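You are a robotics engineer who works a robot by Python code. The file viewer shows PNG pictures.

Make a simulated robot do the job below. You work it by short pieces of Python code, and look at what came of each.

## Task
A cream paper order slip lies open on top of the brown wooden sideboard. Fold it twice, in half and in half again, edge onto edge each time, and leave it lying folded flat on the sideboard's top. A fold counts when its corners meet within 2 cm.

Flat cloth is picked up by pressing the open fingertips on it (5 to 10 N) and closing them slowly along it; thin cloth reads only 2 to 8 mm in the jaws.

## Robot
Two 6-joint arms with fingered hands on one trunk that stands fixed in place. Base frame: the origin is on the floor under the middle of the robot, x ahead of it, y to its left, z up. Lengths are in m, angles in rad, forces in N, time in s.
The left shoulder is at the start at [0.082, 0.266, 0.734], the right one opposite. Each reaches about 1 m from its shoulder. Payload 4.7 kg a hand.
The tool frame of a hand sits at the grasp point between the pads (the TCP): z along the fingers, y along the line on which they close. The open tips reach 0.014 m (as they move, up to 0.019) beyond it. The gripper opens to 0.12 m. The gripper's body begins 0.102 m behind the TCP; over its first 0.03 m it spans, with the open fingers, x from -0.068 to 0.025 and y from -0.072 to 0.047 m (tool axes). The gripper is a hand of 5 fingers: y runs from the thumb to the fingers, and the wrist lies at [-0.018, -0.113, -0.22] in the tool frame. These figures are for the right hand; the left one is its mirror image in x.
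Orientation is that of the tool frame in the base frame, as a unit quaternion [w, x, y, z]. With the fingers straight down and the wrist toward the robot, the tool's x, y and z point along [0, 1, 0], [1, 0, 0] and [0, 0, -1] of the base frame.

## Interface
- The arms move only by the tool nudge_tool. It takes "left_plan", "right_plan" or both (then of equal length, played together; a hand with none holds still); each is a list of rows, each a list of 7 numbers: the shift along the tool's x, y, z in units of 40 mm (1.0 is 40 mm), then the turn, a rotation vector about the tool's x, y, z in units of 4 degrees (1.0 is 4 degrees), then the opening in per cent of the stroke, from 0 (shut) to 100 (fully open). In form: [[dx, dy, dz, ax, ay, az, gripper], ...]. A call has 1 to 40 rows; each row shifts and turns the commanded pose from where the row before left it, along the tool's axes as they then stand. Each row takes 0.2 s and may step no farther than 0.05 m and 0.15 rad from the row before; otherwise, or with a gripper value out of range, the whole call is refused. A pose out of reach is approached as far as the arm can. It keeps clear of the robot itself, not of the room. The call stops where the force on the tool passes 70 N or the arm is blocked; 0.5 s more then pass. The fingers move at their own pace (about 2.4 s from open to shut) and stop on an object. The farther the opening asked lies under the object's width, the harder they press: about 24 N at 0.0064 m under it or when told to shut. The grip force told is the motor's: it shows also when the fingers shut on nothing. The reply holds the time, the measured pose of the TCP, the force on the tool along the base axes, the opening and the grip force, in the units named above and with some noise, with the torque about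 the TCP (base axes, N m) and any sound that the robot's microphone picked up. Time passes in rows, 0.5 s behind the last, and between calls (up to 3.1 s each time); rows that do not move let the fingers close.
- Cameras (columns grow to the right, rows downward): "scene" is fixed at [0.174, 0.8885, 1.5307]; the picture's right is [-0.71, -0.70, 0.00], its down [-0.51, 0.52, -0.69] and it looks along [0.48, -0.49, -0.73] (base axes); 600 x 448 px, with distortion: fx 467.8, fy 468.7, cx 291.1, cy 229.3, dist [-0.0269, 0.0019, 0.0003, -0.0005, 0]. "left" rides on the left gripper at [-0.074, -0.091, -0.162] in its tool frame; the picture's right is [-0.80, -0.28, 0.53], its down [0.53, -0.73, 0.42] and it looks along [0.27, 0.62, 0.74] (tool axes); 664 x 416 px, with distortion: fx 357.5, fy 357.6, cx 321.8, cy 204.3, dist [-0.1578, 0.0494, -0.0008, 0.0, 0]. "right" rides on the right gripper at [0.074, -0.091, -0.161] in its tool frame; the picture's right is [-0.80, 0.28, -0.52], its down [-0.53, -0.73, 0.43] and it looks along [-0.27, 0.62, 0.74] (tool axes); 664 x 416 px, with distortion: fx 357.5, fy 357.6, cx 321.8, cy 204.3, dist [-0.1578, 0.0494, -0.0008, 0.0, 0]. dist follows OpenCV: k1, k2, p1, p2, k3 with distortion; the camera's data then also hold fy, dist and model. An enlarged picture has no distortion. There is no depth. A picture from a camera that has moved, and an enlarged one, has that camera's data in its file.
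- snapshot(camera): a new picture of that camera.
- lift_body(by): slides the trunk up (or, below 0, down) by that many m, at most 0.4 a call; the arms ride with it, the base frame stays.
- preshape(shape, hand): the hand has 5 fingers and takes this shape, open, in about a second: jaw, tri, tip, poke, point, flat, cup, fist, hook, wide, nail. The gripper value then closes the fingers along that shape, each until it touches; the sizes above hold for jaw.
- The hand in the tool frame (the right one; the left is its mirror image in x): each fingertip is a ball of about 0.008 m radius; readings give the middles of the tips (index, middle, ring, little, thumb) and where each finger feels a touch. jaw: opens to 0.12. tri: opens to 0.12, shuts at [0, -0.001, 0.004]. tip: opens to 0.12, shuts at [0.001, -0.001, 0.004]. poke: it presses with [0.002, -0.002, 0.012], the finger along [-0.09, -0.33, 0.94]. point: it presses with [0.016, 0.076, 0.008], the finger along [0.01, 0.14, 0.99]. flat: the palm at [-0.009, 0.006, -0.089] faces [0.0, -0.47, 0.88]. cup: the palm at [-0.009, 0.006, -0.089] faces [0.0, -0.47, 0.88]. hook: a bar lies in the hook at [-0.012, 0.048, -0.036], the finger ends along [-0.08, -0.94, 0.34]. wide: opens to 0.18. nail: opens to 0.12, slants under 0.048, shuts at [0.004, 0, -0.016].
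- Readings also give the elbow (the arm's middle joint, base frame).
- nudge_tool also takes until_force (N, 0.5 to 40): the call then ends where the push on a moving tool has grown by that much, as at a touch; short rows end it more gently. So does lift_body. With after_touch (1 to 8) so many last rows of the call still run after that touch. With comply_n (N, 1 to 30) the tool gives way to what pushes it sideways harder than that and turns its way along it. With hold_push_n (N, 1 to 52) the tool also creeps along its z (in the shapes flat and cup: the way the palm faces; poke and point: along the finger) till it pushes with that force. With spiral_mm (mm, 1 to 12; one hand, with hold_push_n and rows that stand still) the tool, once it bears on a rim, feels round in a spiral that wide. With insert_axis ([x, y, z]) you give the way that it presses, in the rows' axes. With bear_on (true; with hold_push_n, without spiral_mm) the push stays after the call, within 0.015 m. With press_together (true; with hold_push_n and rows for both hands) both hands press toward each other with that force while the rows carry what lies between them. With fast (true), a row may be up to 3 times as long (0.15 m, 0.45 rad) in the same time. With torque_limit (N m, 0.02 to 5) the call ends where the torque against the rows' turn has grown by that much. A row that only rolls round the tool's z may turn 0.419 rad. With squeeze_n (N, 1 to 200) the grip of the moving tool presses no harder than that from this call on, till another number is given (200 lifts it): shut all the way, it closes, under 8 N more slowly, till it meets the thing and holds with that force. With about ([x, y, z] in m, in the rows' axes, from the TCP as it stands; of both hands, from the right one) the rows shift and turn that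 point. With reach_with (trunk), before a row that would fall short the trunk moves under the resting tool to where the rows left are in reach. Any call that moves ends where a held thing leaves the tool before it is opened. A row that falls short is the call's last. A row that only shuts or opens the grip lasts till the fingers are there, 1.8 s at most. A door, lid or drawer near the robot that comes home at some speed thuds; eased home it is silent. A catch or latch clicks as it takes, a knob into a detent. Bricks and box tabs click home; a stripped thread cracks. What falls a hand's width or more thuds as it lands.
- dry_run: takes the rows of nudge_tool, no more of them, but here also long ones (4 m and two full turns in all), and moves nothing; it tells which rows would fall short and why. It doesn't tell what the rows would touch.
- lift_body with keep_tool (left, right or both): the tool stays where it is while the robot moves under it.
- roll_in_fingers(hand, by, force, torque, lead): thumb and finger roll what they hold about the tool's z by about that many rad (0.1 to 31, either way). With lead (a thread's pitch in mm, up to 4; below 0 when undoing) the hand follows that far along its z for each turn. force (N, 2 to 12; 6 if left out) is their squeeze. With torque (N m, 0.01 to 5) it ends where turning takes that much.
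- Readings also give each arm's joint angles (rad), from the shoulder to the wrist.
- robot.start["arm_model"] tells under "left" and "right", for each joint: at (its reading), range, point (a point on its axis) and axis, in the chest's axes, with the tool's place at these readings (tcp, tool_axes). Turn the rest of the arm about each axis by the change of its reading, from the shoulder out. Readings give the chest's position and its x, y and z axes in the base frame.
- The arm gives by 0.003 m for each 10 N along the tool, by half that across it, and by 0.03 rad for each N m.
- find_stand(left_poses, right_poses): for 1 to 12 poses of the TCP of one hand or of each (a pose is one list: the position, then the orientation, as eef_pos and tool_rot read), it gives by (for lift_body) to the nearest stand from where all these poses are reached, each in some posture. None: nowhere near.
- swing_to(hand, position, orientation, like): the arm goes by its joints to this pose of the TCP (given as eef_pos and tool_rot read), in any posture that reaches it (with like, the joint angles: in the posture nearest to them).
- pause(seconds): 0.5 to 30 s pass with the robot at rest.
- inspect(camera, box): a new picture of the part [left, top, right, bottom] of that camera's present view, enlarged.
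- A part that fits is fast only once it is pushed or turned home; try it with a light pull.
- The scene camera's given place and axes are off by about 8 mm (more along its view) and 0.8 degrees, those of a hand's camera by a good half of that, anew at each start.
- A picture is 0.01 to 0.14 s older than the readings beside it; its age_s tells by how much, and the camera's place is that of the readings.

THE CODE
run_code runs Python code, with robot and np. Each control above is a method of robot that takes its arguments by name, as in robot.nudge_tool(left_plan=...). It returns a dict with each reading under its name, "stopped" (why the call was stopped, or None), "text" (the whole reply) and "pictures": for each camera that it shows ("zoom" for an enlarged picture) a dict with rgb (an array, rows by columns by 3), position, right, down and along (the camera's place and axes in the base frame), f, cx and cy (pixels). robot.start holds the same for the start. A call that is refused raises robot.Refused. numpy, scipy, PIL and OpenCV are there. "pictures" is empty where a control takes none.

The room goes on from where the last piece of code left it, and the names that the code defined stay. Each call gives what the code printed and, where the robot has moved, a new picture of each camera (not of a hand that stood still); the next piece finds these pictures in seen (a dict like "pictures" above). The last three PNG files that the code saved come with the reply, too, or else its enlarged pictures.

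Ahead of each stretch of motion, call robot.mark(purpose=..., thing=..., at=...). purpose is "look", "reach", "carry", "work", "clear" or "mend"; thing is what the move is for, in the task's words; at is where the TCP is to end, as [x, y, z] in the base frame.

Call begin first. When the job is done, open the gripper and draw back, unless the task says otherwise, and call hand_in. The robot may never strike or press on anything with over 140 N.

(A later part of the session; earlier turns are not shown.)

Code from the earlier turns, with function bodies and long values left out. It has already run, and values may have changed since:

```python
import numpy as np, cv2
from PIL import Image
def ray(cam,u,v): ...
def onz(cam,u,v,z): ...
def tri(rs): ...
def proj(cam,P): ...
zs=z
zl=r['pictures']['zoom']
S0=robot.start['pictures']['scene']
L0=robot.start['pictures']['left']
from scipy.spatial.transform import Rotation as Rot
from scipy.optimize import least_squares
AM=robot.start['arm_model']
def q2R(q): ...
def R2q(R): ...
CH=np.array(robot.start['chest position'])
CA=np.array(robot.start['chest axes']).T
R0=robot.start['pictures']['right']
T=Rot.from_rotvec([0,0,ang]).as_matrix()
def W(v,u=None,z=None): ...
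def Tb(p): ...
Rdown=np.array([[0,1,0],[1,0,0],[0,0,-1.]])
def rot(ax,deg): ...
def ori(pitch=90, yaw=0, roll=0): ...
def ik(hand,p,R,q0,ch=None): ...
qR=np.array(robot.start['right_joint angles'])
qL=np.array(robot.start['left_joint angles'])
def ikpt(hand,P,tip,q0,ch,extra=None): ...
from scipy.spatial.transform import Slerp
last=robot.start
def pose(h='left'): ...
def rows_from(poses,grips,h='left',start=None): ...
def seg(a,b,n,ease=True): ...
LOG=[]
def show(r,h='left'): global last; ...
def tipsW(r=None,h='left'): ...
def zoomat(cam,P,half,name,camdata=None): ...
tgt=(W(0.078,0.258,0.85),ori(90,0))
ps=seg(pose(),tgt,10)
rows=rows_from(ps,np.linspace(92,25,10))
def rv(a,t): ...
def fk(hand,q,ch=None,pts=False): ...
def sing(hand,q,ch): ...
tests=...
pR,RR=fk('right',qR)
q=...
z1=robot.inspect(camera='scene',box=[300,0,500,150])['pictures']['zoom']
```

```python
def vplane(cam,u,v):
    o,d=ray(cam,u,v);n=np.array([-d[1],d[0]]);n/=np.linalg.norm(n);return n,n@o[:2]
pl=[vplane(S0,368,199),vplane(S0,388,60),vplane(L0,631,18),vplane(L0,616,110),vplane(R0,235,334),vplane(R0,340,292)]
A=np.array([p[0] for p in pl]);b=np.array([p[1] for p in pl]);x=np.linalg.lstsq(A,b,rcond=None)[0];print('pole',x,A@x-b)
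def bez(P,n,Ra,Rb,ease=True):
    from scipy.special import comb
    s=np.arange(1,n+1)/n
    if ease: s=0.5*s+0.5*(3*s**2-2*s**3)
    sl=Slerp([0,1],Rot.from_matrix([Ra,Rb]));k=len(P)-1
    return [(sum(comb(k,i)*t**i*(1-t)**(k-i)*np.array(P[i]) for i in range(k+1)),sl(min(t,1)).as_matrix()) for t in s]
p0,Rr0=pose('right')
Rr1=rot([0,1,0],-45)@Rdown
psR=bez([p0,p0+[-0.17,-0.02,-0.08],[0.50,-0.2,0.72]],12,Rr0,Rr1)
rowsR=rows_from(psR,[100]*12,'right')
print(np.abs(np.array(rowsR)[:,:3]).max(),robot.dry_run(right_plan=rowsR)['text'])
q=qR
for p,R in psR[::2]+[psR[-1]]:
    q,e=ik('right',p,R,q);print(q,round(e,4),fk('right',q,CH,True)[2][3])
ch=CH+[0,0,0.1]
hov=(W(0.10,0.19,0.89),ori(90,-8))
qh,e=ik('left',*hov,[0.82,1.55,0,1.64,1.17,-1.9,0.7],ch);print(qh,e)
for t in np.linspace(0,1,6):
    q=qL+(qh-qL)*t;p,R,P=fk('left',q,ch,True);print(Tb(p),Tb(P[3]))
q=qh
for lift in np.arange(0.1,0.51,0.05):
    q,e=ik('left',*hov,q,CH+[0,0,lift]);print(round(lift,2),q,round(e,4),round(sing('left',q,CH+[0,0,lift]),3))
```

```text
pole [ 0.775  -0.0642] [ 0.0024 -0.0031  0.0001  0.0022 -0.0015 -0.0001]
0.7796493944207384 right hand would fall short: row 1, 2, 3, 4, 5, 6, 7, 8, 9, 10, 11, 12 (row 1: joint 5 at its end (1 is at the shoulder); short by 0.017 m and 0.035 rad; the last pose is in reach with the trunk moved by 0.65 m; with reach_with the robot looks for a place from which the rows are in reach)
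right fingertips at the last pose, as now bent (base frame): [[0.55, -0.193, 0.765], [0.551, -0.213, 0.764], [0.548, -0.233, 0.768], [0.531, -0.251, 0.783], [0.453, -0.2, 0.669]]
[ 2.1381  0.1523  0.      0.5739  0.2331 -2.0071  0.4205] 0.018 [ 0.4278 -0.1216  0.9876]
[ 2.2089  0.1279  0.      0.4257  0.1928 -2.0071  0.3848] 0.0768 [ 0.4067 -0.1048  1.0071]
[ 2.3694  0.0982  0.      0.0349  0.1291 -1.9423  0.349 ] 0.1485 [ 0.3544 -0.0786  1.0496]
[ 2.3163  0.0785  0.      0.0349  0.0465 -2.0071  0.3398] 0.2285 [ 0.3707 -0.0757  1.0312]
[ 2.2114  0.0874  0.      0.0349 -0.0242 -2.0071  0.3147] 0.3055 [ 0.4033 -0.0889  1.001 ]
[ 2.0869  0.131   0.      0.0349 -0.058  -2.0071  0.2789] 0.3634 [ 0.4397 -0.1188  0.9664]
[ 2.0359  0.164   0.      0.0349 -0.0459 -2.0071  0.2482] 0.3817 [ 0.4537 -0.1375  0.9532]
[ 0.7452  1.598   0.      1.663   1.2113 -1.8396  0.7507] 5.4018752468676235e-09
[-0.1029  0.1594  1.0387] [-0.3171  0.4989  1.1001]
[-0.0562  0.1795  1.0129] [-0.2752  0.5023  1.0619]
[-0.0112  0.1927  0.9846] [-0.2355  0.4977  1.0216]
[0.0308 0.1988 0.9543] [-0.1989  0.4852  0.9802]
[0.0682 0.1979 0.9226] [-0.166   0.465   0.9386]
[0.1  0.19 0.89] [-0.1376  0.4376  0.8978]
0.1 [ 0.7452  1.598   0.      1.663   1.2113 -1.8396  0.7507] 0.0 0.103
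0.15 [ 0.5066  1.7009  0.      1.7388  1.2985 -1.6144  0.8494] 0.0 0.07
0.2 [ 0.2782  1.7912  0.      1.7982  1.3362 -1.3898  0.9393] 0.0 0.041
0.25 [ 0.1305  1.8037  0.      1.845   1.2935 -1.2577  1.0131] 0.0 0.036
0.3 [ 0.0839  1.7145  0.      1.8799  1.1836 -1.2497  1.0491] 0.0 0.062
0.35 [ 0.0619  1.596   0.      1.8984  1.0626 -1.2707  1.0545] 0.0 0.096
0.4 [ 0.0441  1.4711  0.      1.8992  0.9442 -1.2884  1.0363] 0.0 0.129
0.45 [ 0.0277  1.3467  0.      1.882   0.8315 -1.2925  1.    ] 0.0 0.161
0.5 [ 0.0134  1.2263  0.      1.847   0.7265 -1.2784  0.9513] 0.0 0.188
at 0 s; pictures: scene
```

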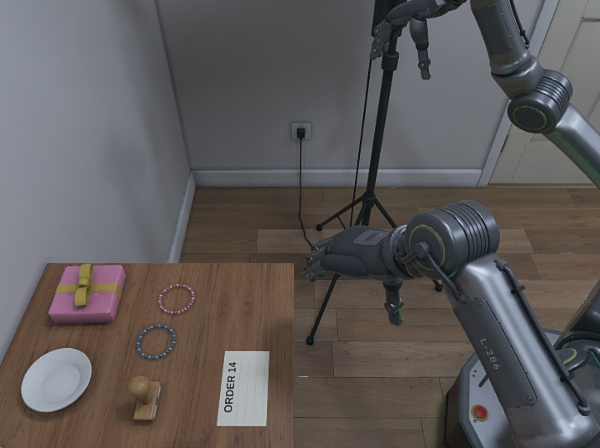

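```python
pole=x
handpts=np.array([[0.007,0.068,0.004],[-0.033,0.069,0],[-0.051,0.067,-0.022],[-0.055,0.078,-0.05],[-0.06,0.06,-0.08],[-0.06,0.04,-0.11],[0,-0.069,0]])
def clear_pole(p,R): return np.min(np.linalg.norm((p+handpts@R.T)[:,:2]-pole,axis=1))
p0,Rr0=pose('right');print(clear_pole(p0,Rr0))
n=14;s=np.arange(1,n+1)/n;se=0.4*s+0.6*(3*s**2-2*s**3)
psR=[]
for t,te in zip(s,se):
    P=[p0,p0+[-0.10,0.03,-0.03],np.array([0.56,-0.12,0.72])]
    p=(1-te)**2*P[0]+2*te*(1-te)*P[1]+te**2*P[2]
    psR.append((p,rot([0,1,0],-70*(1-(1-t)**1.5))@Rr0))
q=qR
for p,R in psR:
    q,e=ik('right',p,R,q);P=fk('right',q,CH,True)[2];print(q,round(e,4),round(clear_pole(p,R),3),P[3],P[5])
rowsR=rows_from(psR,[100]*n,'right')
print(np.abs(np.array(rowsR)[:,:3]).max(),np.linalg.norm(np.array(rowsR)[:,3:6],axis=1).max(),robot.dry_run(right_plan=rowsR)['text'])
```

```text
0.019626001700389334
[ 2.0726  0.1402  0.      0.7438  0.1889 -2.0071  0.4337] 0.0141 0.026 [ 0.4437 -0.1239  0.9628] [0.5757 0.0037 1.2342]
[ 1.9832  0.1148  0.      0.9688  0.1278 -2.0071  0.4331] 0.0289 0.035 [ 0.4622 -0.1241  0.9261] [0.5521 0.0055 1.2133]
[ 1.8425  0.0693  0.      1.2965  0.0188 -2.0071  0.4113] 0.0378 0.051 [ 0.4834 -0.1231  0.865 ] [ 0.5136 -0.0009  1.1675]
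[ 1.7209 -0.0176  0.      1.5681 -0.1827 -2.0071  0.3327] 0.038 0.069 [ 0.4885 -0.1046  0.8041] [0.471  0.002  1.1135]
[ 1.6307 -0.1129  0.      1.7592 -0.3794 -2.0071  0.2275] 0.0306 0.081 [ 0.4809 -0.0798  0.7557] [0.4347 0.0048 1.0688]
[ 1.5557 -0.1845  0.      1.9092 -0.501  -2.0071  0.1333] 0.0187 0.095 [ 0.4708 -0.0626  0.7182] [ 0.4069 -0.0028  1.0339]
[ 1.4812 -0.2365  0.      2.0481 -0.5671 -2.0071  0.0475] 0.0046 0.109 [ 0.4608 -0.0526  0.6848] [ 0.3845 -0.0193  1.0017]
[ 1.3649 -0.3247  0.      2.1932 -0.6472 -1.9193 -0.0673] 0.0 0.124 [ 0.4377 -0.0347  0.6362] [ 0.3657 -0.036   0.9559]
[ 1.2262 -0.4014  0.      2.3292 -0.6588 -1.8038 -0.1708] 0.0053 0.14 [ 0.4092 -0.0229  0.587 ] [ 0.3523 -0.0593  0.9076]
[ 1.0928 -0.4014  0.      2.4545 -0.5584 -1.7456 -0.2208] 0.017 0.153 [ 0.3945 -0.036   0.5447] [ 0.3442 -0.0938  0.8632]
[ 0.957  -0.4014  0.      2.5133 -0.4747 -1.6462 -0.2469] 0.027 0.164 [ 0.3738 -0.0486  0.5039] [ 0.3464 -0.115   0.8236]
[ 0.795  -0.4014  0.      2.5133 -0.3815 -1.4564 -0.2558] 0.0435 0.176 [ 0.3417 -0.0624  0.4593] [ 0.3607 -0.1286  0.7796]
[ 0.5268 -0.4014  0.      2.5133 -0.1594 -1.0913 -0.3161] 0.051 0.186 [ 0.2734 -0.0813  0.3981] [ 0.3677 -0.1521  0.7038]
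[ 0.3693 -0.4014  0.      2.5133 -0.0116 -0.8973 -0.3929] 0.0496 0.194 [ 0.2262 -0.0896  0.371 ] [ 0.3618 -0.1658  0.6594]
0.8651273406274116 1.8411081855342366 right hand would fall short: row 1, 2, 3, 4, 5, 6, 7, 8, 9, 10, 11, 12, 13, 14 (row 1: joint 5 at its end (1 is at the shoulder); short by 0.007 m and 0.105 rad; no clear posture reaches the last pose from here; with reach_with the robot looks for a place from which the rows are in reach)
right fingertips at the last pose, as now bent (base frame): [[0.586, -0.113, 0.783], [0.587, -0.133, 0.782], [0.583, -0.153, 0.785], [0.561, -0.171, 0.79], [0.538, -0.12, 0.654]]
at 0 s; pictures: scene
```

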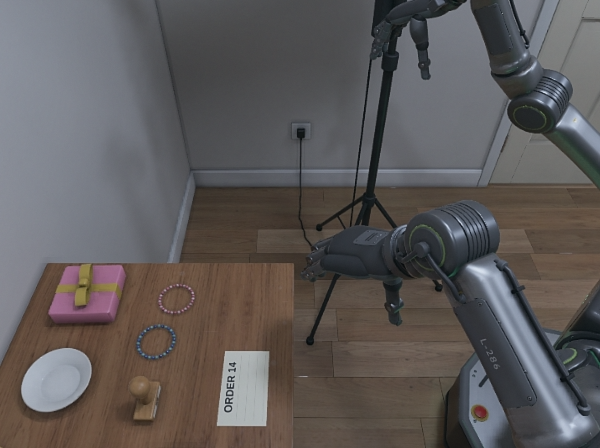

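```python
best=[]
rng=np.random.default_rng(0)
for it in range(1500):
    qe=np.array([rng.uniform(0.2,0.9),rng.uniform(-0.1,0.3),0,rng.uniform(1.4,2.1),rng.uniform(-0.3,0.5),rng.uniform(-1.7,-0.9),rng.uniform(0.1,0.6)])
    qm=(qR+qe)/2+np.array([rng.uniform(0,.5),rng.uniform(-.3,0.05),0,rng.uniform(0,.6),rng.uniform(-.3,.3),rng.uniform(-.4,0),0])
    qm[5]=max(qm[5],-1.98)
    ts=np.array([0.03,0.07,0.15,0.25,0.4,0.6,0.8,1]);Q=[(1-t)**2*qR+2*t*(1-t)*qm+t*t*qe for t in ts]
    F=[fk('right',q) for q in Q];c=np.array([clear_pole(*f) for f in F])
    need=np.array([0.025,0.035,0.055,0.08,0.11,0.14,0.17,0.2])
    L=sum(np.linalg.norm(F[i+1][0]-F[i][0]) for i in range(7))
    best.append((np.maximum(need-c,0).sum()*20+L+max(F[-1][0][2]-0.68,0)*3+max(F[-1][0][0]-0.56,0)*3,qm,qe,c,F[-1][0]))
best.sort(key=lambda b:b[0]);print(best[0])
_,qm,qe,_,_=best[0]
n=16;s=np.arange(1,n+1)/n;se=0.4*s+0.6*(3*s**2-2*s**3)
Q=[(1-t)**2*qR+2*t*(1-t)*qm+t*t*qe for t in se]
pm,Rm=fk('right',qR);p0,Rr0=pose('right')
psR=[(fk('right',q)[0]+(p0-pm),fk('right',q)[1]@Rm.T@Rr0) for q in Q]
for q,(p,R) in zip(Q,psR): print(q,p,round(clear_pole(p,R),3))
rowsR=rows_from(psR,[100]*n,'right')
print(np.linalg.norm(np.array(rowsR)[:,:3],axis=1).max(),np.linalg.norm(np.array(rowsR)[:,3:6],axis=1).max(),robot.dry_run(right_plan=rowsR)['text'])
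```

```text
(np.float64(3.374385496502965), array([ 1.3373,  0.2422,  0.    ,  1.1596, -0.1911, -1.6721,  0.4323]), array([ 0.2206,  0.2796,  0.    ,  1.5478, -0.2327, -1.2152,  0.4355]), array([0.008 , 0.0165, 0.0503, 0.022 , 0.1044, 0.1974, 0.2888, 0.4174]), array([ 0.6288, -0.4524,  0.1574]))
[ 2.0822  0.1689  0.      0.6222  0.2168 -1.9828  0.4292] [0.7293 0.0016 1.0067] 0.01
[ 2.0106  0.1756  0.      0.6719  0.1803 -1.953   0.4295] [ 0.7574 -0.0165  0.9816] 0.021
[ 1.9201  0.1837  0.      0.7324  0.1372 -1.9153  0.4299] [ 0.7898 -0.0401  0.9473] 0.058
[ 1.8126  0.1928  0.      0.8013  0.0902 -1.8707  0.4303] [ 0.8231 -0.0693  0.9032] 0.021
[ 1.6902  0.2025  0.      0.8761  0.0416 -1.8199  0.4307] [ 0.8539 -0.1034  0.8489] 0.029
[ 1.5551  0.2124  0.      0.9545 -0.0063 -1.764   0.4312] [ 0.879  -0.1417  0.7849] 0.072
[ 1.4098  0.2224  0.      1.0342 -0.0516 -1.7039  0.4317] [ 0.8951 -0.183   0.7125] 0.114
[ 1.257   0.232   0.      1.1132 -0.0927 -1.6408  0.4323] [ 0.8998 -0.2257  0.6341] 0.153
[ 1.1001  0.2411  0.      1.1899 -0.1288 -1.5762  0.4328] [ 0.8917 -0.2681  0.5527] 0.188
[ 0.9425  0.2494  0.      1.2625 -0.159  -1.5113  0.4333] [ 0.8707 -0.3085  0.4717] 0.222
[ 0.7882  0.257   0.      1.3298 -0.1833 -1.4479  0.4338] [ 0.8383 -0.3453  0.3947] 0.256
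[ 0.6413  0.2636  0.      1.3904 -0.2018 -1.3875  0.4343] [ 0.7972 -0.3775  0.325 ] 0.29
[ 0.5063  0.2691  0.      1.4434 -0.2152 -1.3322  0.4347] [ 0.7513 -0.4042  0.265 ] 0.325
[ 0.388   0.2737  0.      1.4879 -0.2241 -1.2837  0.435 ] [ 0.7052 -0.4251  0.2163] 0.359
[ 0.2912  0.2772  0.      1.523  -0.2297 -1.244   0.4353] [ 0.6638 -0.4405  0.1795] 0.39
[ 0.2206  0.2796  0.      1.5478 -0.2327 -1.2152  0.4355] [ 0.6316 -0.4506  0.1545] 0.414
2.3228569872657396 0.7380930719130347 every row is in reach
right fingertips at the last pose, as now bent (base frame): [[0.697, -0.471, 0.153], [0.689, -0.489, 0.156], [0.682, -0.506, 0.166], [0.674, -0.516, 0.192], [0.568, -0.423, 0.147]]
at 0 s; pictures: scene
```

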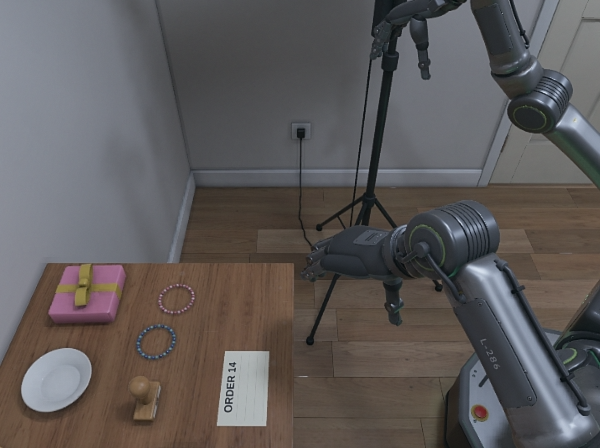

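```python
def ik_soft(hand,p,R,q0,ch=None,wo=0.02,wq=0.01,margin=0.03):
    m=AM[hand];idx=[0,1,3,4,5,6];lo=np.array(m['range'])[idx,0]+margin;hi=np.array(m['range'])[idx,1]-margin
    def f(x):
        q=np.zeros(7);q[idx]=x;pp,RR=fk(hand,q,ch)
        return np.r_[pp-p,wo*Rot.from_matrix(RR@R.T).as_rotvec(),wq*(x-np.array(q0)[idx])]
    s=least_squares(f,np.clip(np.array(q0)[idx],lo+1e-4,hi-1e-4),bounds=(lo,hi),max_nfev=100)
    q=np.zeros(7);q[idx]=s.x;return q
n=16;s=np.arange(1,n+1)/n;se=0.25*s+0.75*(3*s**2-2*s**3)
P=[p0,p0+[-0.09,0.02,-0.02],np.array([0.56,-0.08,0.86]),np.array([0.55,-0.27,0.72])]
q=qR;psR=[];Q=[]
for t,te in zip(s,se):
    p=(1-te)**3*P[0]+3*te*(1-te)**2*P[1]+3*te**2*(1-te)*P[2]+te**3*P[3]
    q=ik_soft('right',p-(p0-pm),rot([0,1,0],-55*te)@Rr0,q,margin=min(0.1,0.015+t*0.3));Q.append(q)
    pp,RR,PP=fk('right',q,CH,True);psR.append((pp+(p0-pm),RR@Rm.T@Rr0))
    print(q,psR[-1][0],RR[:,2],round(clear_pole(*psR[-1]),3),PP[3])
rowsR=rows_from(psR,[100]*n,'right')
print(np.linalg.norm(np.array(rowsR)[:,:3],axis=1).max(),np.linalg.norm(np.array(rowsR)[:,3:6],axis=1),robot.dry_run(right_plan=rowsR)['text'])
```

```text
[ 2.1971  0.1619  0.      0.4332  0.2536 -1.9734  0.3928] [0.7018 0.0153 1.0218] [-0.0524 -0.0243 -0.9984] 0.024 [ 0.4119 -0.1193  1.0088]
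[ 2.2585  0.1516  0.      0.2955  0.2405 -1.9546  0.3713] [0.6915 0.0164 1.0183] [-0.1018 -0.0573 -0.9932] 0.028 [ 0.3932 -0.1092  1.0267]
[ 2.322   0.1379  0.      0.1517  0.2195 -1.9359  0.3542] [0.6783 0.0159 1.0119] [-0.1527 -0.0947 -0.9838] 0.03 [ 0.3724 -0.098   1.0433]
[ 2.3195  0.1559  0.      0.1249  0.3572 -1.9171  0.0229] [0.671  0.0159 1.0051] [-0.164  -0.2026 -0.9655] 0.061 [ 0.3741 -0.1052  1.0456]
[ 2.1643  0.3071  0.      0.1349  1.05   -1.9071 -0.1802] [0.6676 0.0142 0.9958] [-0.364   0.1735 -0.9151] 0.057 [ 0.4245 -0.181   1.0184]
[ 1.6162  0.3623  0.      1.61    1.0151 -1.9071  0.5655] [ 0.6308 -0.008   0.968 ] [ 0.1395  0.4158 -0.8987] 0.067 [ 0.5167 -0.2702  0.81  ]
[ 1.4849  0.3582  0.      1.9549  0.8263 -1.9071  0.7296] [ 0.6142 -0.0263  0.9441] [ 0.3533  0.4788 -0.8037] 0.089 [ 0.5199 -0.2859  0.7532]
[ 1.3876  0.378   0.      2.1478  0.761  -1.9071  0.7588] [ 0.5994 -0.0495  0.9167] [ 0.4571  0.4792 -0.7493] 0.109 [ 0.5166 -0.3069  0.714 ]
[ 1.296   0.4165  0.      2.3005  0.7262 -1.9071  0.7637] [ 0.5864 -0.0774  0.8868] [ 0.5343  0.4532 -0.7136] 0.127 [ 0.5086 -0.3344  0.6805]
[ 1.2127  0.4808  0.      2.4133  0.7294 -1.9071  0.7771] [ 0.5755 -0.1087  0.8556] [ 0.5788  0.4102 -0.7048] 0.149 [ 0.4958 -0.3705  0.6553]
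[ 1.1733  0.6086  0.      2.4133  0.9019 -1.9071  0.8405] [ 0.5671 -0.142   0.8247] [ 0.4995  0.3601 -0.788 ] 0.166 [ 0.4783 -0.4245  0.6599]
[ 1.1241  0.7123  0.      2.4133  1.0167 -1.9071  0.8819] [ 0.5607 -0.1756  0.7954] [ 0.4303  0.3062 -0.8492] 0.181 [ 0.4571 -0.4679  0.6595]
[ 1.0703  0.7952  0.      2.4133  1.0855 -1.9071  0.8998] [ 0.5562 -0.2073  0.7691] [ 0.3755  0.2518 -0.892 ] 0.199 [ 0.4348 -0.5022  0.6564]
[ 1.0184  0.859   0.      2.4133  1.1196 -1.9071  0.9033] [ 0.5534 -0.235   0.7471] [ 0.3349  0.2028 -0.9202] 0.218 [ 0.4143 -0.5281  0.6524]
[ 0.9724  0.9078  0.      2.4133  1.1331 -1.8987  0.9   ] [ 0.5518 -0.2567  0.7306] [ 0.3088  0.1667 -0.9365] 0.235 [ 0.3964 -0.5474  0.6487]
[ 0.9171  0.9695  0.      2.4133  1.1502 -1.8213  0.8891] [ 0.551  -0.2702  0.7205] [ 0.3042  0.166  -0.9381] 0.245 [ 0.3733 -0.5701  0.6471]
1.2779858195912939 [ 0.8941  0.877   0.9786  5.4374 10.7192  8.4037  3.8329  1.6834  1.2753
  0.896   1.7992  1.6038  1.3877  1.147   0.8149  0.0706] every row is in reach
right fingertips at the last pose, as now bent (base frame): [[0.612, -0.248, 0.74], [0.617, -0.267, 0.737], [0.622, -0.287, 0.74], [0.618, -0.308, 0.759], [0.488, -0.285, 0.694]]
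at 0 s; pictures: scene
```

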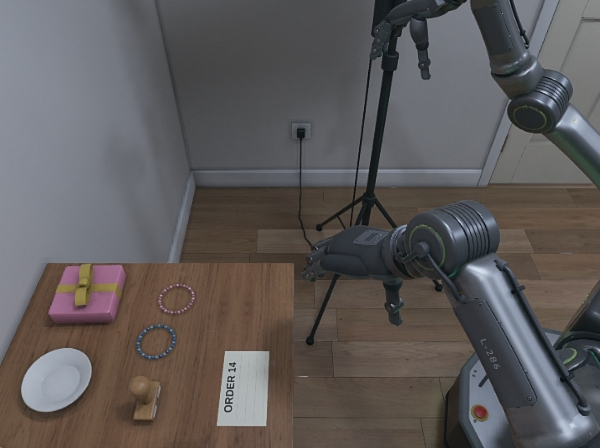

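```python
idx=[0,1,3,4,5,6]
def curve(x,t):
    c=[qR[idx],x[:6],x[6:12],x[12:]];q=np.zeros(7)
    q[idx]=(1-t)**3*c[0]+3*t*(1-t)**2*c[1]+3*t*t*(1-t)*c[2]+t**3*c[3];return q
ts=np.linspace(0,1,17)
def cost(x):
    F=[fk('right',curve(x,t)) for t in ts];res=[]
    for i in range(1,17):
        p,R=F[i];hp=p+handpts@R.T
        d=np.linalg.norm(hp[:,:2]-pole,axis=1)
        res+=list(20*np.maximum(0.022+0.3*ts[i]-d,0))
        res+=list(F[i][0]-F[i-1][0])+list(0.15*Rot.from_matrix(F[i][1]@F[i-1][1].T).as_rotvec())
        res+=list(0.1*(curve(x,ts[i])-curve(x,ts[i-1])))
        res.append(5*max(p[0]-0.71,0))
    res+=list(1.0*(F[-1][0]-[0.46,-0.28,0.64]))
    return np.array(res)
lo=np.tile(np.array(AM['right']['range'])[idx,0]+0.06,3);hi=np.tile(np.array(AM['right']['range'])[idx,1]-0.12,3)
x0=np.r_[[1.8,0.3,1.3,0.9,-1.9,0.5],[1.2,0.5,2.3,0.8,-1.9,0.7],[0.8,0.9,2.3,1.0,-1.8,0.9]]
sol=least_squares(cost,x0,bounds=(lo,hi),max_nfev=60)
n=20;s=np.arange(1,n+1)/n;se=0.3*s+0.7*(3*s**2-2*s**3)
psR=[]
for t in se:
    q=curve(sol.x,t);pp,RR,PP=fk('right',q,CH,True);psR.append((pp+(p0-pm),RR@Rm.T@Rr0))
    print(q,psR[-1][0],RR[:,2],round(clear_pole(*psR[-1]),3),PP[3])
rowsR=rows_from(psR,[100]*n,'right')
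print(np.linalg.norm(np.array(rowsR)[:,:3],axis=1).max(),np.linalg.norm(np.array(rowsR)[:,3:6],axis=1),robot.dry_run(right_plan=rowsR)['text'])
```

```text
[ 2.1074  0.1831  0.      0.6581  0.3448 -1.9992  0.3979] [0.7029 0.021  1.0297] [ 0.0174  0.0415 -0.999 ] 0.03 [ 0.4373 -0.1371  0.9817]
[ 2.07    0.2122  0.      0.7614  0.4824 -1.9925  0.357 ] [0.6933 0.0265 1.039 ] [ 0.0393  0.0931 -0.9949] 0.043 [ 0.4477 -0.1528  0.9726]
[ 2.022   0.2511  0.      0.8891  0.6415 -1.9844  0.3127] [0.6785 0.026  1.0491] [ 0.0705  0.1477 -0.9865] 0.055 [ 0.4599 -0.1739  0.9604]
[ 1.9651  0.2996  0.      1.0342  0.807  -1.9756  0.2712] [0.6591 0.0165 1.0566] [ 0.1107  0.1976 -0.974 ] 0.065 [ 0.4725 -0.2003  0.9452]
[ 1.9007  0.357   0.      1.1899  0.9657 -1.9666  0.2381] [ 0.6369 -0.0024  1.0575] [ 0.158   0.2365 -0.9587] 0.078 [ 0.4841 -0.2316  0.9271]
[ 1.83    0.4221  0.      1.3494  1.1075 -1.9576  0.2176] [ 0.6145 -0.029   1.0494] [ 0.2091  0.2593 -0.9429] 0.094 [ 0.4931 -0.267   0.9063]
[ 1.7545  0.4933  0.      1.5067  1.2256 -1.9491  0.2123] [ 0.5941 -0.0604  1.0317] [ 0.2597  0.2631 -0.9292] 0.111 [ 0.4982 -0.3055  0.8835]
[ 1.6754  0.5686  0.      1.6566  1.3174 -1.9413  0.2233] [ 0.5769 -0.0935  1.0057] [ 0.3046  0.2478 -0.9197] 0.131 [ 0.4984 -0.3457  0.8593]
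[ 1.594   0.6453  0.      1.7945  1.3835 -1.9341  0.2499] [ 0.5634 -0.1262  0.9739] [ 0.3387  0.2166 -0.9157] 0.152 [ 0.4934 -0.3859  0.8348]
[ 1.5114  0.7209  0.      1.917   1.4275 -1.9275  0.2902] [ 0.5529 -0.1573  0.9389] [ 0.3575  0.1752 -0.9174] 0.171 [ 0.4834 -0.4247  0.8108]
[ 1.4288  0.7928  0.      2.0219  1.4553 -1.9214  0.3409] [ 0.5445 -0.186   0.9029] [ 0.3582  0.1303 -0.9245] 0.19 [ 0.4692 -0.4605  0.7882]
[ 1.3475  0.8584  0.      2.1078  1.4734 -1.9158  0.3985] [ 0.537  -0.2118  0.8674] [ 0.3399  0.0887 -0.9363] 0.209 [ 0.4522 -0.4923  0.7674]
[ 1.2685  0.9159  0.      2.1746  1.4885 -1.9104  0.4589] [ 0.5296 -0.2341  0.8333] [ 0.303   0.0554 -0.9514] 0.229 [ 0.4338 -0.5195  0.7487]
[ 1.1931  0.9639  0.      2.2232  1.5063 -1.9051  0.5183] [ 0.5214 -0.2528  0.8011] [ 0.2492  0.0332 -0.9679] 0.248 [ 0.4154 -0.5419  0.7319]
[ 1.1226  1.0019  0.      2.2554  1.5305 -1.8999  0.5736] [ 0.5122 -0.2676  0.7714] [ 0.1812  0.0231 -0.9832] 0.265 [ 0.3981 -0.5597  0.7169]
[ 1.0583  1.0299  0.      2.2736  1.5624 -1.8949  0.6223] [ 0.5018 -0.2786  0.7446] [ 0.103   0.0241 -0.9944] 0.279 [ 0.3828 -0.5733  0.7033]
[ 1.0016  1.049   0.      2.2809  1.6008 -1.8902  0.6628] [ 0.4907 -0.2861  0.7215] [ 0.0202  0.0334 -0.9993] 0.292 [ 0.3698 -0.5833  0.6912]
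[ 0.9539  1.0606  0.      2.2809  1.642  -1.8859  0.6945] [ 0.4796 -0.2907  0.7026] [-0.0598  0.0477 -0.9971] 0.304 [ 0.3593 -0.5904  0.6807]
[ 0.9166  1.0668  0.      2.277   1.6807 -1.8824  0.7175] [ 0.4696 -0.2933  0.6885] [-0.1291  0.0628 -0.9897] 0.313 [ 0.3515 -0.5951  0.6721]
[ 0.8911  1.0695  0.      2.2724  1.7106 -1.8799  0.732 ] [ 0.4621 -0.2945  0.6794] [-0.1796  0.0749 -0.9809] 0.318 [ 0.3463 -0.5978  0.666 ]
1.19971793425032 [1.7363 2.344  2.6568 2.6755 2.435  2.0014 1.4679 0.96   0.6724 0.7452
 0.9533 1.1199 1.217  1.2653 1.2902 1.3004 1.2808 1.2016 1.0328 0.7574] every row is in reach
right fingertips at the last pose, as now bent (base frame): [[0.514, -0.252, 0.668], [0.524, -0.269, 0.664], [0.536, -0.286, 0.666], [0.548, -0.304, 0.685], [0.403, -0.331, 0.684]]
at 0 s; pictures: scene
```

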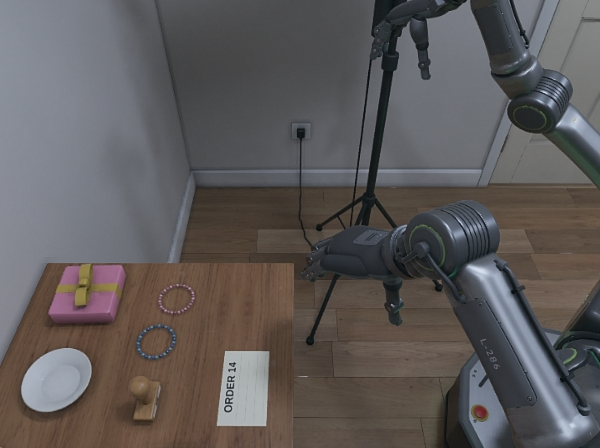

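```python
wl=[Tb(onz(S0,u,187,0)) for u in (250,400,560)];print(wl)
n=26;s=np.arange(1,n+1)/n;se=0.3*s+0.7*(3*s**2-2*s**3)
psR=[];Us=[]
for t in se*0.9:
    q=curve(sol.x,t);pp,RR,PP=fk('right',q,CH,True);psR.append((pp+(p0-pm),RR@Rm.T@Rr0));Us.append(min(Tb(x)[1] for x in list(PP)+[pp]))
rowsR=rows_from(psR,[100]*n,'right')
mx=np.linalg.norm(np.array(rowsR)[:,3:6],axis=1).max();print(min(Us),mx,psR[-1][0])
dr=robot.dry_run(right_plan=rowsR)['text'];print(dr[:60])
if max(w[1] for w in wl)<min(Us)-0.2 and mx<2.14 and dr.startswith('every'):
    robot.mark(purpose='clear',thing='tripod stand beside the idle right hand',at=[float(v) for v in psR[-1][0]])
    show(robot.nudge_tool(right_plan=rowsR),'right')
```

```text
[array([ 0.2137, -1.136 ,  0.    ]), array([-0.5266, -1.1407,  0.    ]), array([-1.3283, -1.148 ,  0.    ])]
-0.5924994992623892 1.9460233952497374 [ 0.494  -0.2842  0.7278]
every row is in reach
right fingertips at the last pose, as 
t 6.2 stop None | tcp [-0.5902 -0.4605  0.7254] z [ 0.0542 -0.0123 -0.9985] y [ 0.9813 -0.1843  0.0555]
  F [0.7757 0.2198 0.    ] M [0.014  0.0143 0.    ] gap 0.1198 grip 0.1 q [1.016, 1.035, 0.0, 2.288, 1.58, -1.895, 0.654]
  tips [[0.0067, 0.0684, 0.0038], [-0.0127, 0.0682, 0.0058], [-0.0327, 0.0692, 0.0001], [-0.0506, 0.0664, -0.0217], [-0.0001, -0.0694, 0.003]]
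  > right joints allow a turn about the tool's z of: [0.175, -1.047]
at 6 s; pictures: scene, right
```

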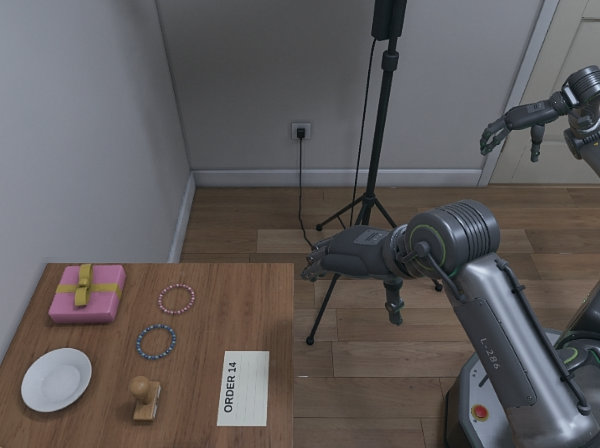

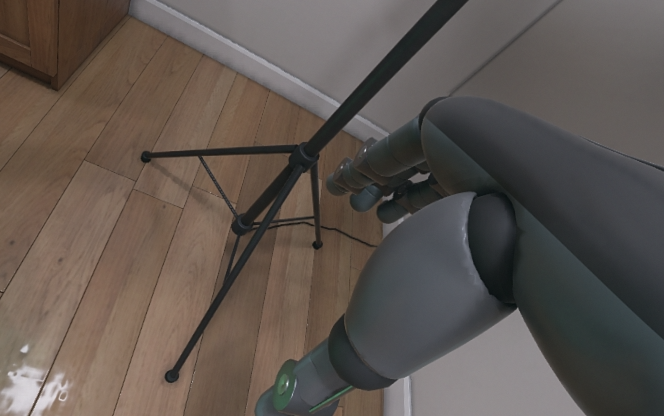

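```python
hov=(W(0.10,0.18,0.885),ori(90,-8))
qh,e=ik('left',*hov,[0.82,1.55,0,1.64,1.17,-1.9,0.7],CH+[0,0,0.1]);print(qh,e)
robot.mark(purpose='reach',thing='order slip',at=[float(v) for v in hov[0]])
show(robot.lift_body(by=0.1))
show(robot.swing_to(hand='left',position=[float(v) for v in hov[0]],orientation=R2q(hov[1]),like=[float(v) for v in qh]))
print(last['chest position'])
```

```text
[ 0.7677  1.5592  0.      1.6742  1.1769 -1.8695  0.7582] 9.664246227564389e-12
t 8.1 stop None | tcp [-0.0984  0.1588  1.0359] z [-0.     0.002 -1.   ] y [ 0.7121 -0.7021 -0.0014]
  F [ 0.8499 -0.133   0.7   ] M [-0.0497  0.0207  0.02  ] gap 0.1195 grip 0.0 q [0.586, 2.276, 0.0, 1.745, 2.197, -1.388, 0.304]
  tips [[-0.0063, 0.0687, 0.0047], [0.0133, 0.0679, 0.0049], [0.0322, 0.069, 0.0002], [0.0509, 0.0668, -0.0221], [0.0, -0.0695, 0.0026]]
t 11.9 stop None | tcp [0.0998 0.1812 0.886 ] z [-0.0051  0.0025 -1.    ] y [ 0.9902 -0.1396 -0.0054]
  F [-0.2856  0.28   -0.2   ] M [-0.0211 -0.0073  0.01  ] gap 0.1195 grip 0.0 q [0.773, 1.566, 0.0, 1.676, 1.185, -1.876, 0.757]
  tips [[-0.0063, 0.0687, 0.0047], [0.0133, 0.0679, 0.0049], [0.0322, 0.069, 0.0002], [0.0509, 0.0668, -0.0221], [0.0, -0.0695, 0.0026]]
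[0.0032, 0.0007, 0.8288]
at 12 s; pictures: scene, right, left
```

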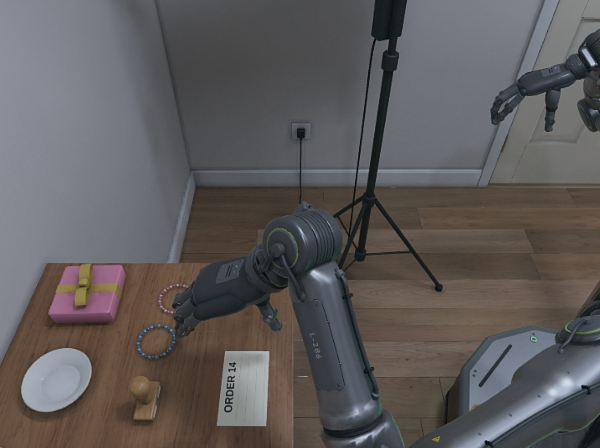

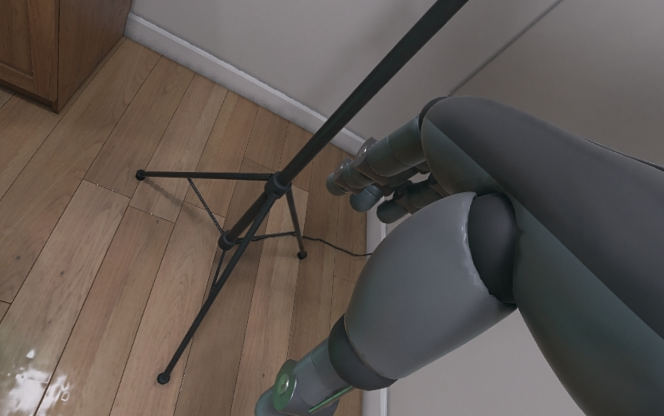

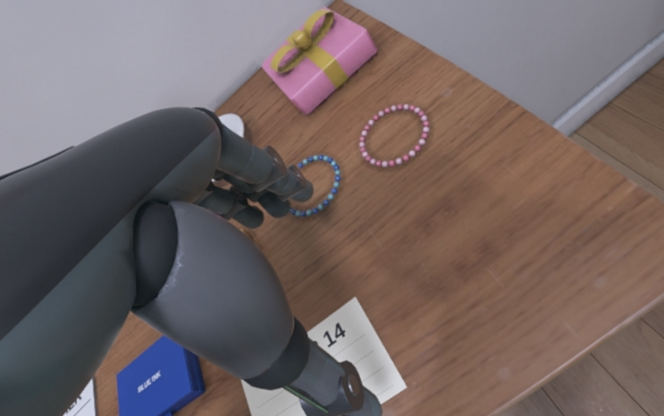

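```python
zl2=robot.inspect(camera='left',box=[230,280,440,416])['pictures']['zoom'];Image.fromarray(zl2['rgb']).save('a.png')
zl3=robot.inspect(camera='left',box=[30,320,190,416])['pictures']['zoom'];Image.fromarray(zl3['rgb']).save('b.png')
zs2=robot.inspect(camera='scene',box=[160,260,340,395])['pictures']['zoom'];Image.fromarray(zs2['rgb']).save('c.png')
st2=last;L2=seen['left']
print([Tb(onz(L2,*p,0.8)) for p in [(356,297),(406,387),(94,379)]])
show(robot.lift_body(by=0.4,keep_tool='left'))
print(last['chest position'],last['right_eef_pos'],last['right_ft_force'])
```

```text
[array([0.1219, 0.194 , 0.8   ]), array([0.0463, 0.1942, 0.8   ]), array([0.2387, 0.5568, 0.8   ])]
t 19.0 stop None | tcp [0.0999 0.1803 0.8843] z [-0.0057  0.0044 -1.    ] y [ 0.9898 -0.1422 -0.0063]
  F [ 0.2212 -0.9171  0.4   ] M [ 0.0354 -0.0067  0.01  ] gap 0.1195 grip 0.1 q [0.035, 1.203, 0.0, 1.855, 0.71, -1.311, 0.946]
  tips [[-0.0063, 0.0687, 0.0047], [0.0133, 0.0679, 0.0049], [0.0322, 0.069, 0.0002], [0.0509, 0.0668, -0.0221], [0.0, -0.0695, 0.0026]]
[0.005, 0.0008, 1.2275] [0.4938, -0.2832, 1.2263] [0.4, 1.0, 1.6]
at 19 s; pictures: scene, right, a.png, b.png, c.png
```

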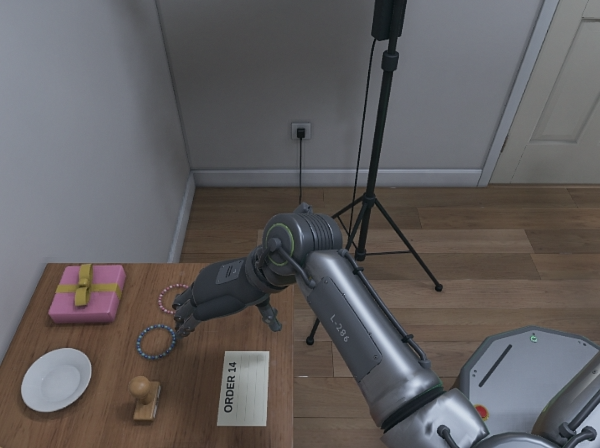

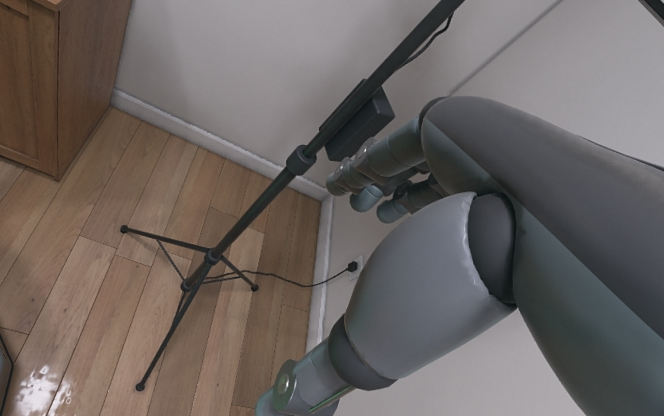

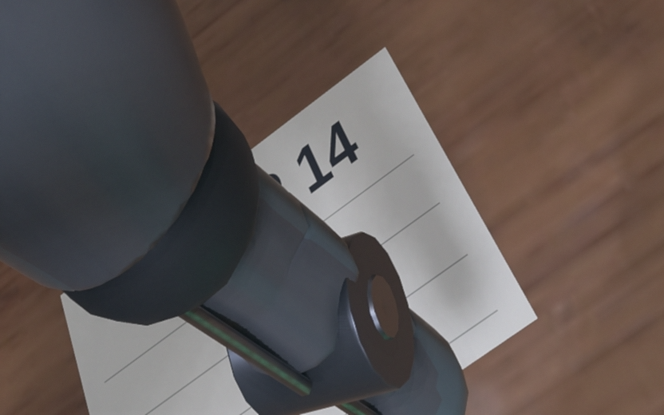

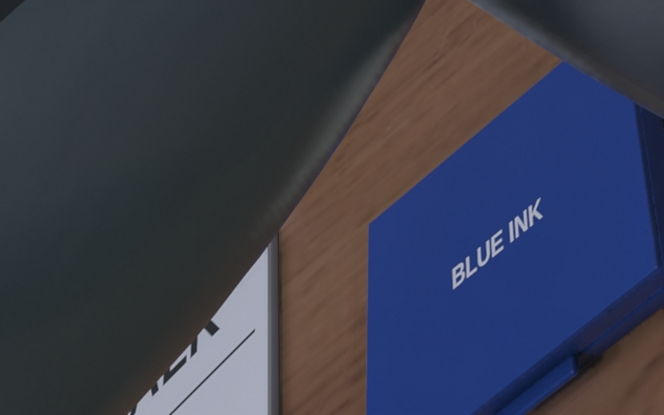

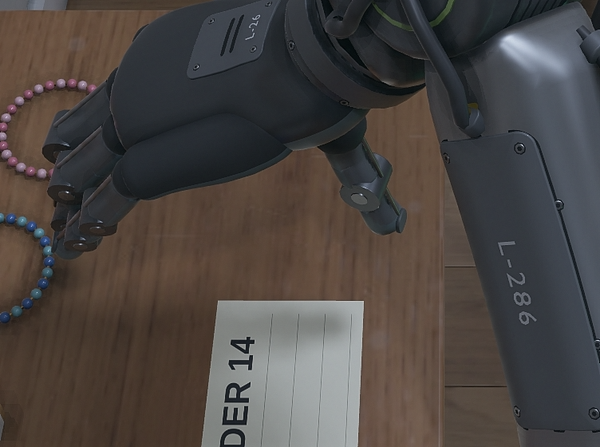

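```python
def overlay(cam,pts,name,rad=0.008):
    im=np.ascontiguousarray(cam['rgb']).copy()
    for P in pts:
        u,v=proj(cam,P);d=(np.array(P)-cam['position'])@cam['along']
        cv2.circle(im,(int(round(u)),int(round(v))),max(2,int(cam['f']*rad/d)),(255,255,0),1)
    Image.fromarray(im).save(name)
overlay(zs2,tipsW(st2),'a.png')
zl4=robot.inspect(camera='left',box=[220,140,380,240])['pictures']['zoom'];overlay(zl4,tipsW(),'b.png')
zl5=robot.inspect(camera='left',box=[270,316,430,416])['pictures']['zoom'];overlay(zl5,tipsW(),'c.png')
print([proj(zs2,p) for p in tipsW(st2)])
for zz in [0.795,0.8,0.805]:
    c=[Tb(onz(zl2,*p,zz)) for p in [(385,47),(537,318),(62,293)]];print(zz,c,np.linalg.norm(c[0]-c[1]),np.linalg.norm(c[0]-c[2]))
    print('   first',Tb(onz(zl,305,277,zz)),Tb(onz(zl,424,386,zz)))
```

```text
[array([109.7379, 162.2013]), array([ 99.8268, 195.9122]), array([ 84.4637, 223.6387]), array([ 68.6692, 233.1709]), array([380.1623, 204.4792])]
0.795 [array([0.125 , 0.1959, 0.795 ]), array([0.0468, 0.1953, 0.795 ]), array([0.1245, 0.3265, 0.795 ])] 0.07814583592859575 0.13057235942227174
   first [0.1292 0.3237 0.795 ] [0.0516 0.3229 0.795 ]
0.8 [array([0.1225, 0.1944, 0.8   ]), array([0.0459, 0.1938, 0.8   ]), array([0.122 , 0.3224, 0.8   ])] 0.07660145181933492 0.12799187801076436
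   first [0.1235 0.3211 0.8   ] [0.0472 0.3203 0.8   ]
0.805 [array([0.1201, 0.1929, 0.805 ]), array([0.045 , 0.1923, 0.805 ]), array([0.1196, 0.3183, 0.805 ])] 0.07505706771007413 0.12541139659925704
   first [0.1179 0.3186 0.805 ] [0.0428 0.3178 0.805 ]
at 19 s; pictures: a.png, b.png, c.png
```

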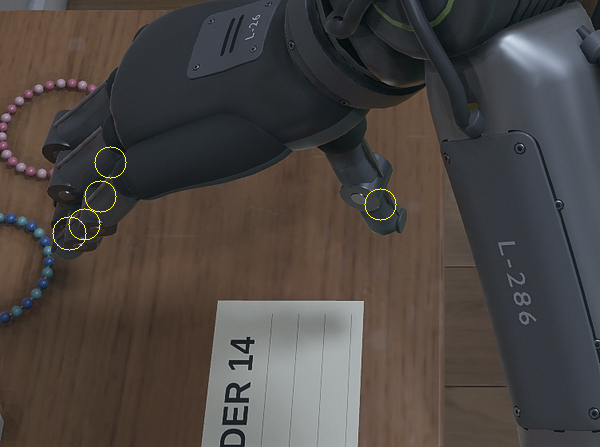

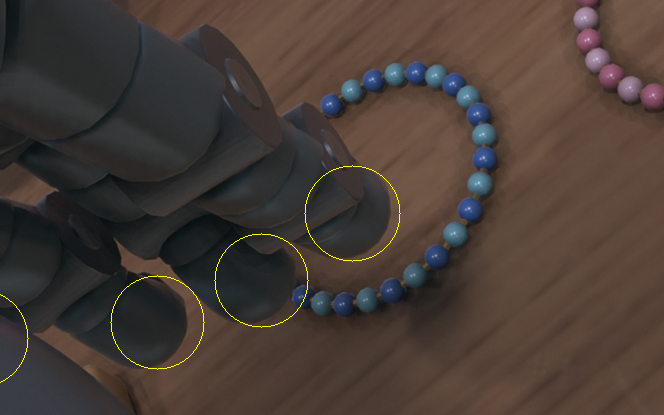

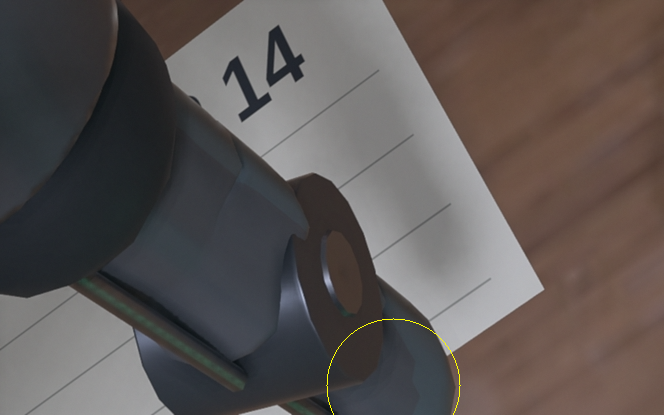

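```python
p,R=pose()
tg=W(0.0838,0.255,0.829)
ps=bez([p,W(0.085,0.25,0.875),tg],9,R,ori(90,0))
robot.mark(purpose='reach',thing='order slip',at=[float(v) for v in W(0.0838,0.255,0.817)])
show(robot.nudge_tool(left_plan=rows_from(ps,np.linspace(90,26,9))))
za=zoomat('scene',W(0.083,0.257,0.81),70,'a.png');overlay(za,tipsW(),'a.png')
zb=zoomat('left',W(0.083,0.257,0.80),140,'b.png');overlay(zb,tipsW(),'b.png')
```

```text
t 21.3 stop None | tcp [0.0847 0.2536 0.8302] z [ 0.0042 -0.0048 -1.    ] y [1.     0.0005 0.0042]
  F [0.  0.  0.2] M [-0.021  -0.0214  0.04  ] gap 0.0339 grip 0.0 q [-0.182, 1.244, 0.0, 1.852, 0.634, -1.161, 1.138]
  tips [[-0.0071, 0.0231, 0.0042], [0.0129, 0.0255, 0.0044], [0.0335, 0.0248, -0.0001], [0.0493, 0.0276, -0.0149], [-0.001, -0.0247, 0.0029]]
  > left joints allow a turn about the tool's z of: [2.618, -1.047]
at 21 s; pictures: scene, left, a.png, b.png
```

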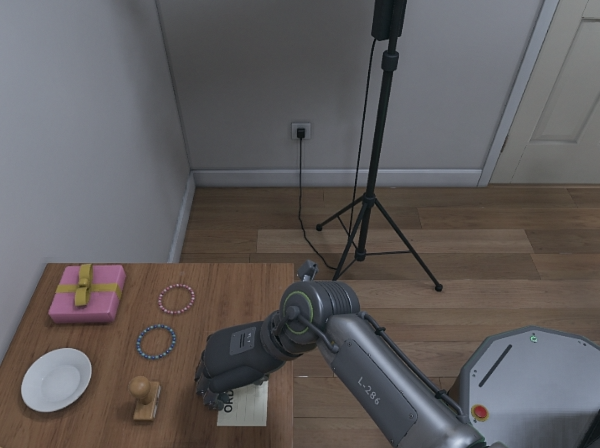

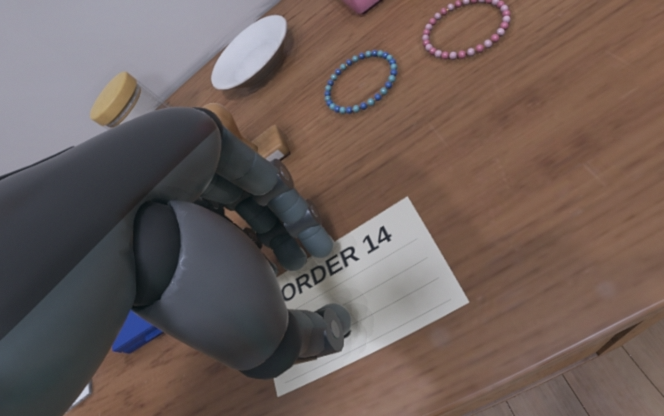

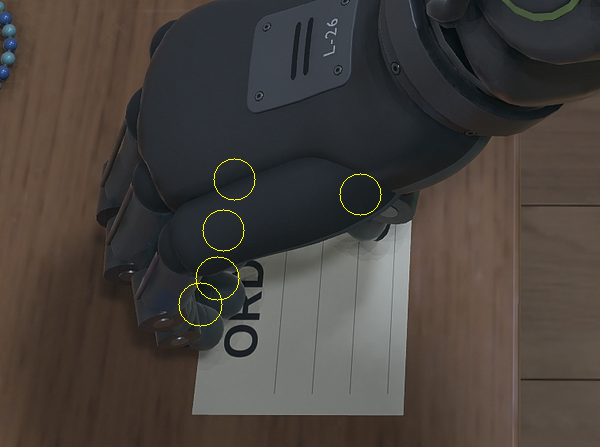

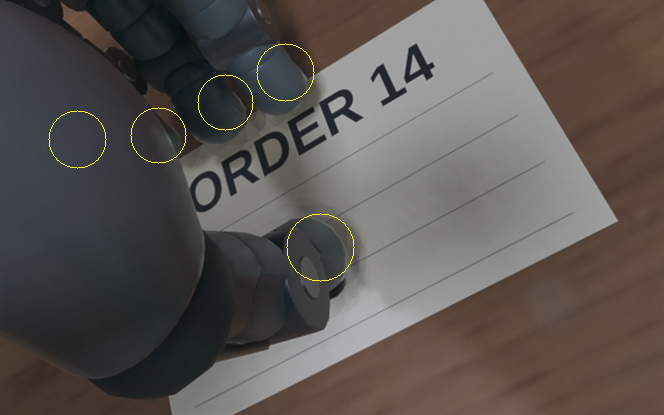

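```python
L3=seen['left']
print([Tb(onz(L3,*p,0.801)) for p in [(407.5,196.5),(469,302),(277,397)]])
p,R=pose()
ps=seg((p,R),(W(0.0835,0.255,0.806),ori(90,0)),8,False)
show(robot.nudge_tool(left_plan=rows_from(ps,[26]*8),until_force=3))
print(Tb(tipsW()[0]),Tb(tipsW()[1]),Tb(tipsW()[4]))
zb=zoomat('left',W(0.083,0.257,0.80),140,'b.png')
```

```text
[array([0.1189, 0.1942, 0.801 ]), array([0.0437, 0.1936, 0.801 ]), array([0.0427, 0.3212, 0.801 ])]
t 23.2 stop stopped in row 7 (left hand): the force on the tool changed by as much as was asked; the commanded pose now lies on the row's line, as far along as the tool got | tcp [0.0837 0.2562 0.8154] z [ 0.0042 -0.0048 -1.    ] y [1.     0.0005 0.0042]
  F [-0.2786 -0.427  -0.7   ] M [-0.0281 -0.0144  0.02  ] gap 0.0311 grip 0.1 q [-0.178, 1.204, 0.0, 1.833, 0.604, -1.154, 1.115]
  tips [[-0.007, 0.0247, 0.0049], [0.0132, 0.025, 0.0038], [0.0335, 0.0248, -0.0001], [0.0498, 0.0269, -0.0138], [0.0001, -0.0244, 0.0025]]
  > left joints allow a turn about the tool's z of: [2.618, -1.047]
  > stopped in row 7 (left hand): the force on the tool changed by as much as was asked; the commanded pose now lies on the row's line, as far along as the tool got
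[0.1084 0.2492 0.8106] [0.1087 0.2694 0.8116] [0.0593 0.2563 0.8128]
at 23 s; pictures: scene, left, b.png
```

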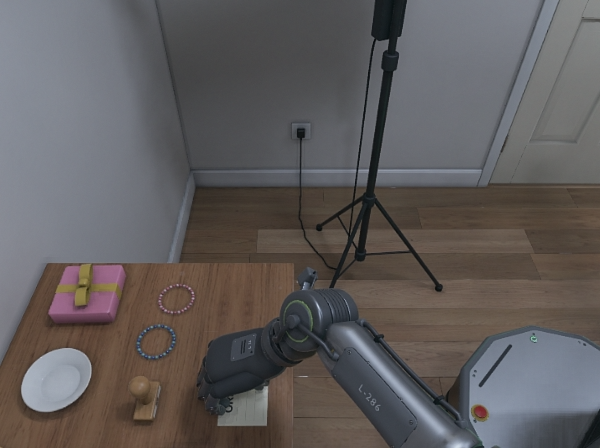

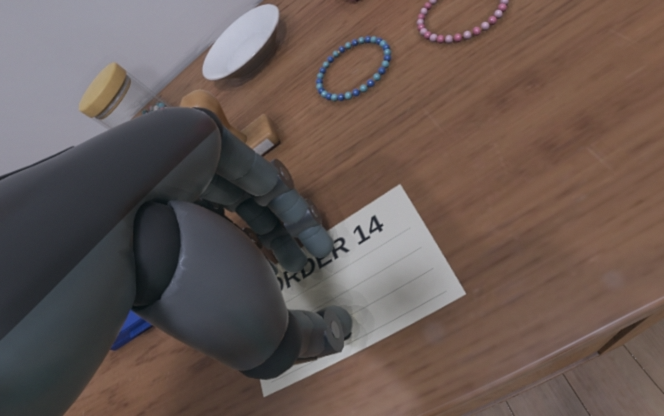

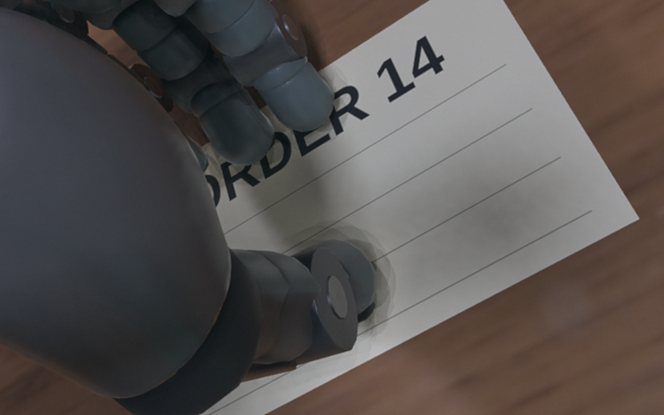

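```python
L4=seen['left']
print([Tb(onz(L4,*p,0.802)) for p in [(400,184),(466,294),(263,397)]])
robot.mark(purpose='work',thing='order slip',at=[float(v) for v in W(0.083,0.256,0.814)])
rows=[[0,-0.02,0,0,0,0,26]]+[[0,0,0,0,0,0,26]]*4+[[0,0,0,0,0,0,g] for g in (23,20,17,17)]
show(robot.nudge_tool(left_plan=rows,hold_push_n=5))
zb=zoomat('left',W(0.083,0.25,0.80),130,'b.png')
za=zoomat('scene',W(0.083,0.29,0.81),50,'a.png')
```

```text
[array([0.1183, 0.1938, 0.802 ]), array([0.0429, 0.1925, 0.802 ]), array([0.0411, 0.3197, 0.802 ])]
t 25.8 stop None | tcp [0.0828 0.2545 0.8145] z [ 0.006 -0.004 -1.   ] y [1.     0.0005 0.006 ]
  F [ 0.7001  0.7141 10.2   ] M [-0.0423 -0.0146 -0.01  ] gap 0.0184 grip 0.1 q [-0.178, 1.199, 0.0, 1.831, 0.597, -1.15, 1.114]
  tips [[-0.0068, 0.0176, 0.0051], [0.0129, 0.0182, 0.0053], [0.033, 0.0191, 0.0], [0.0509, 0.0208, -0.0136], [0.0, -0.0181, 0.0034]]
  > left_mean force: [0.14, 0.17, 4.94]
  > left_touch: [[-0.0104, 0.0193, 0.0148], -, -, -, [-0.0041, -0.0219, 0.014]]
  > right_mean force: [-0.01, 0.08, -0.08]
  > left joints allow a turn about the tool's z of: [2.618, -1.047]
at 26 s; pictures: scene, left, b.png, a.png
```

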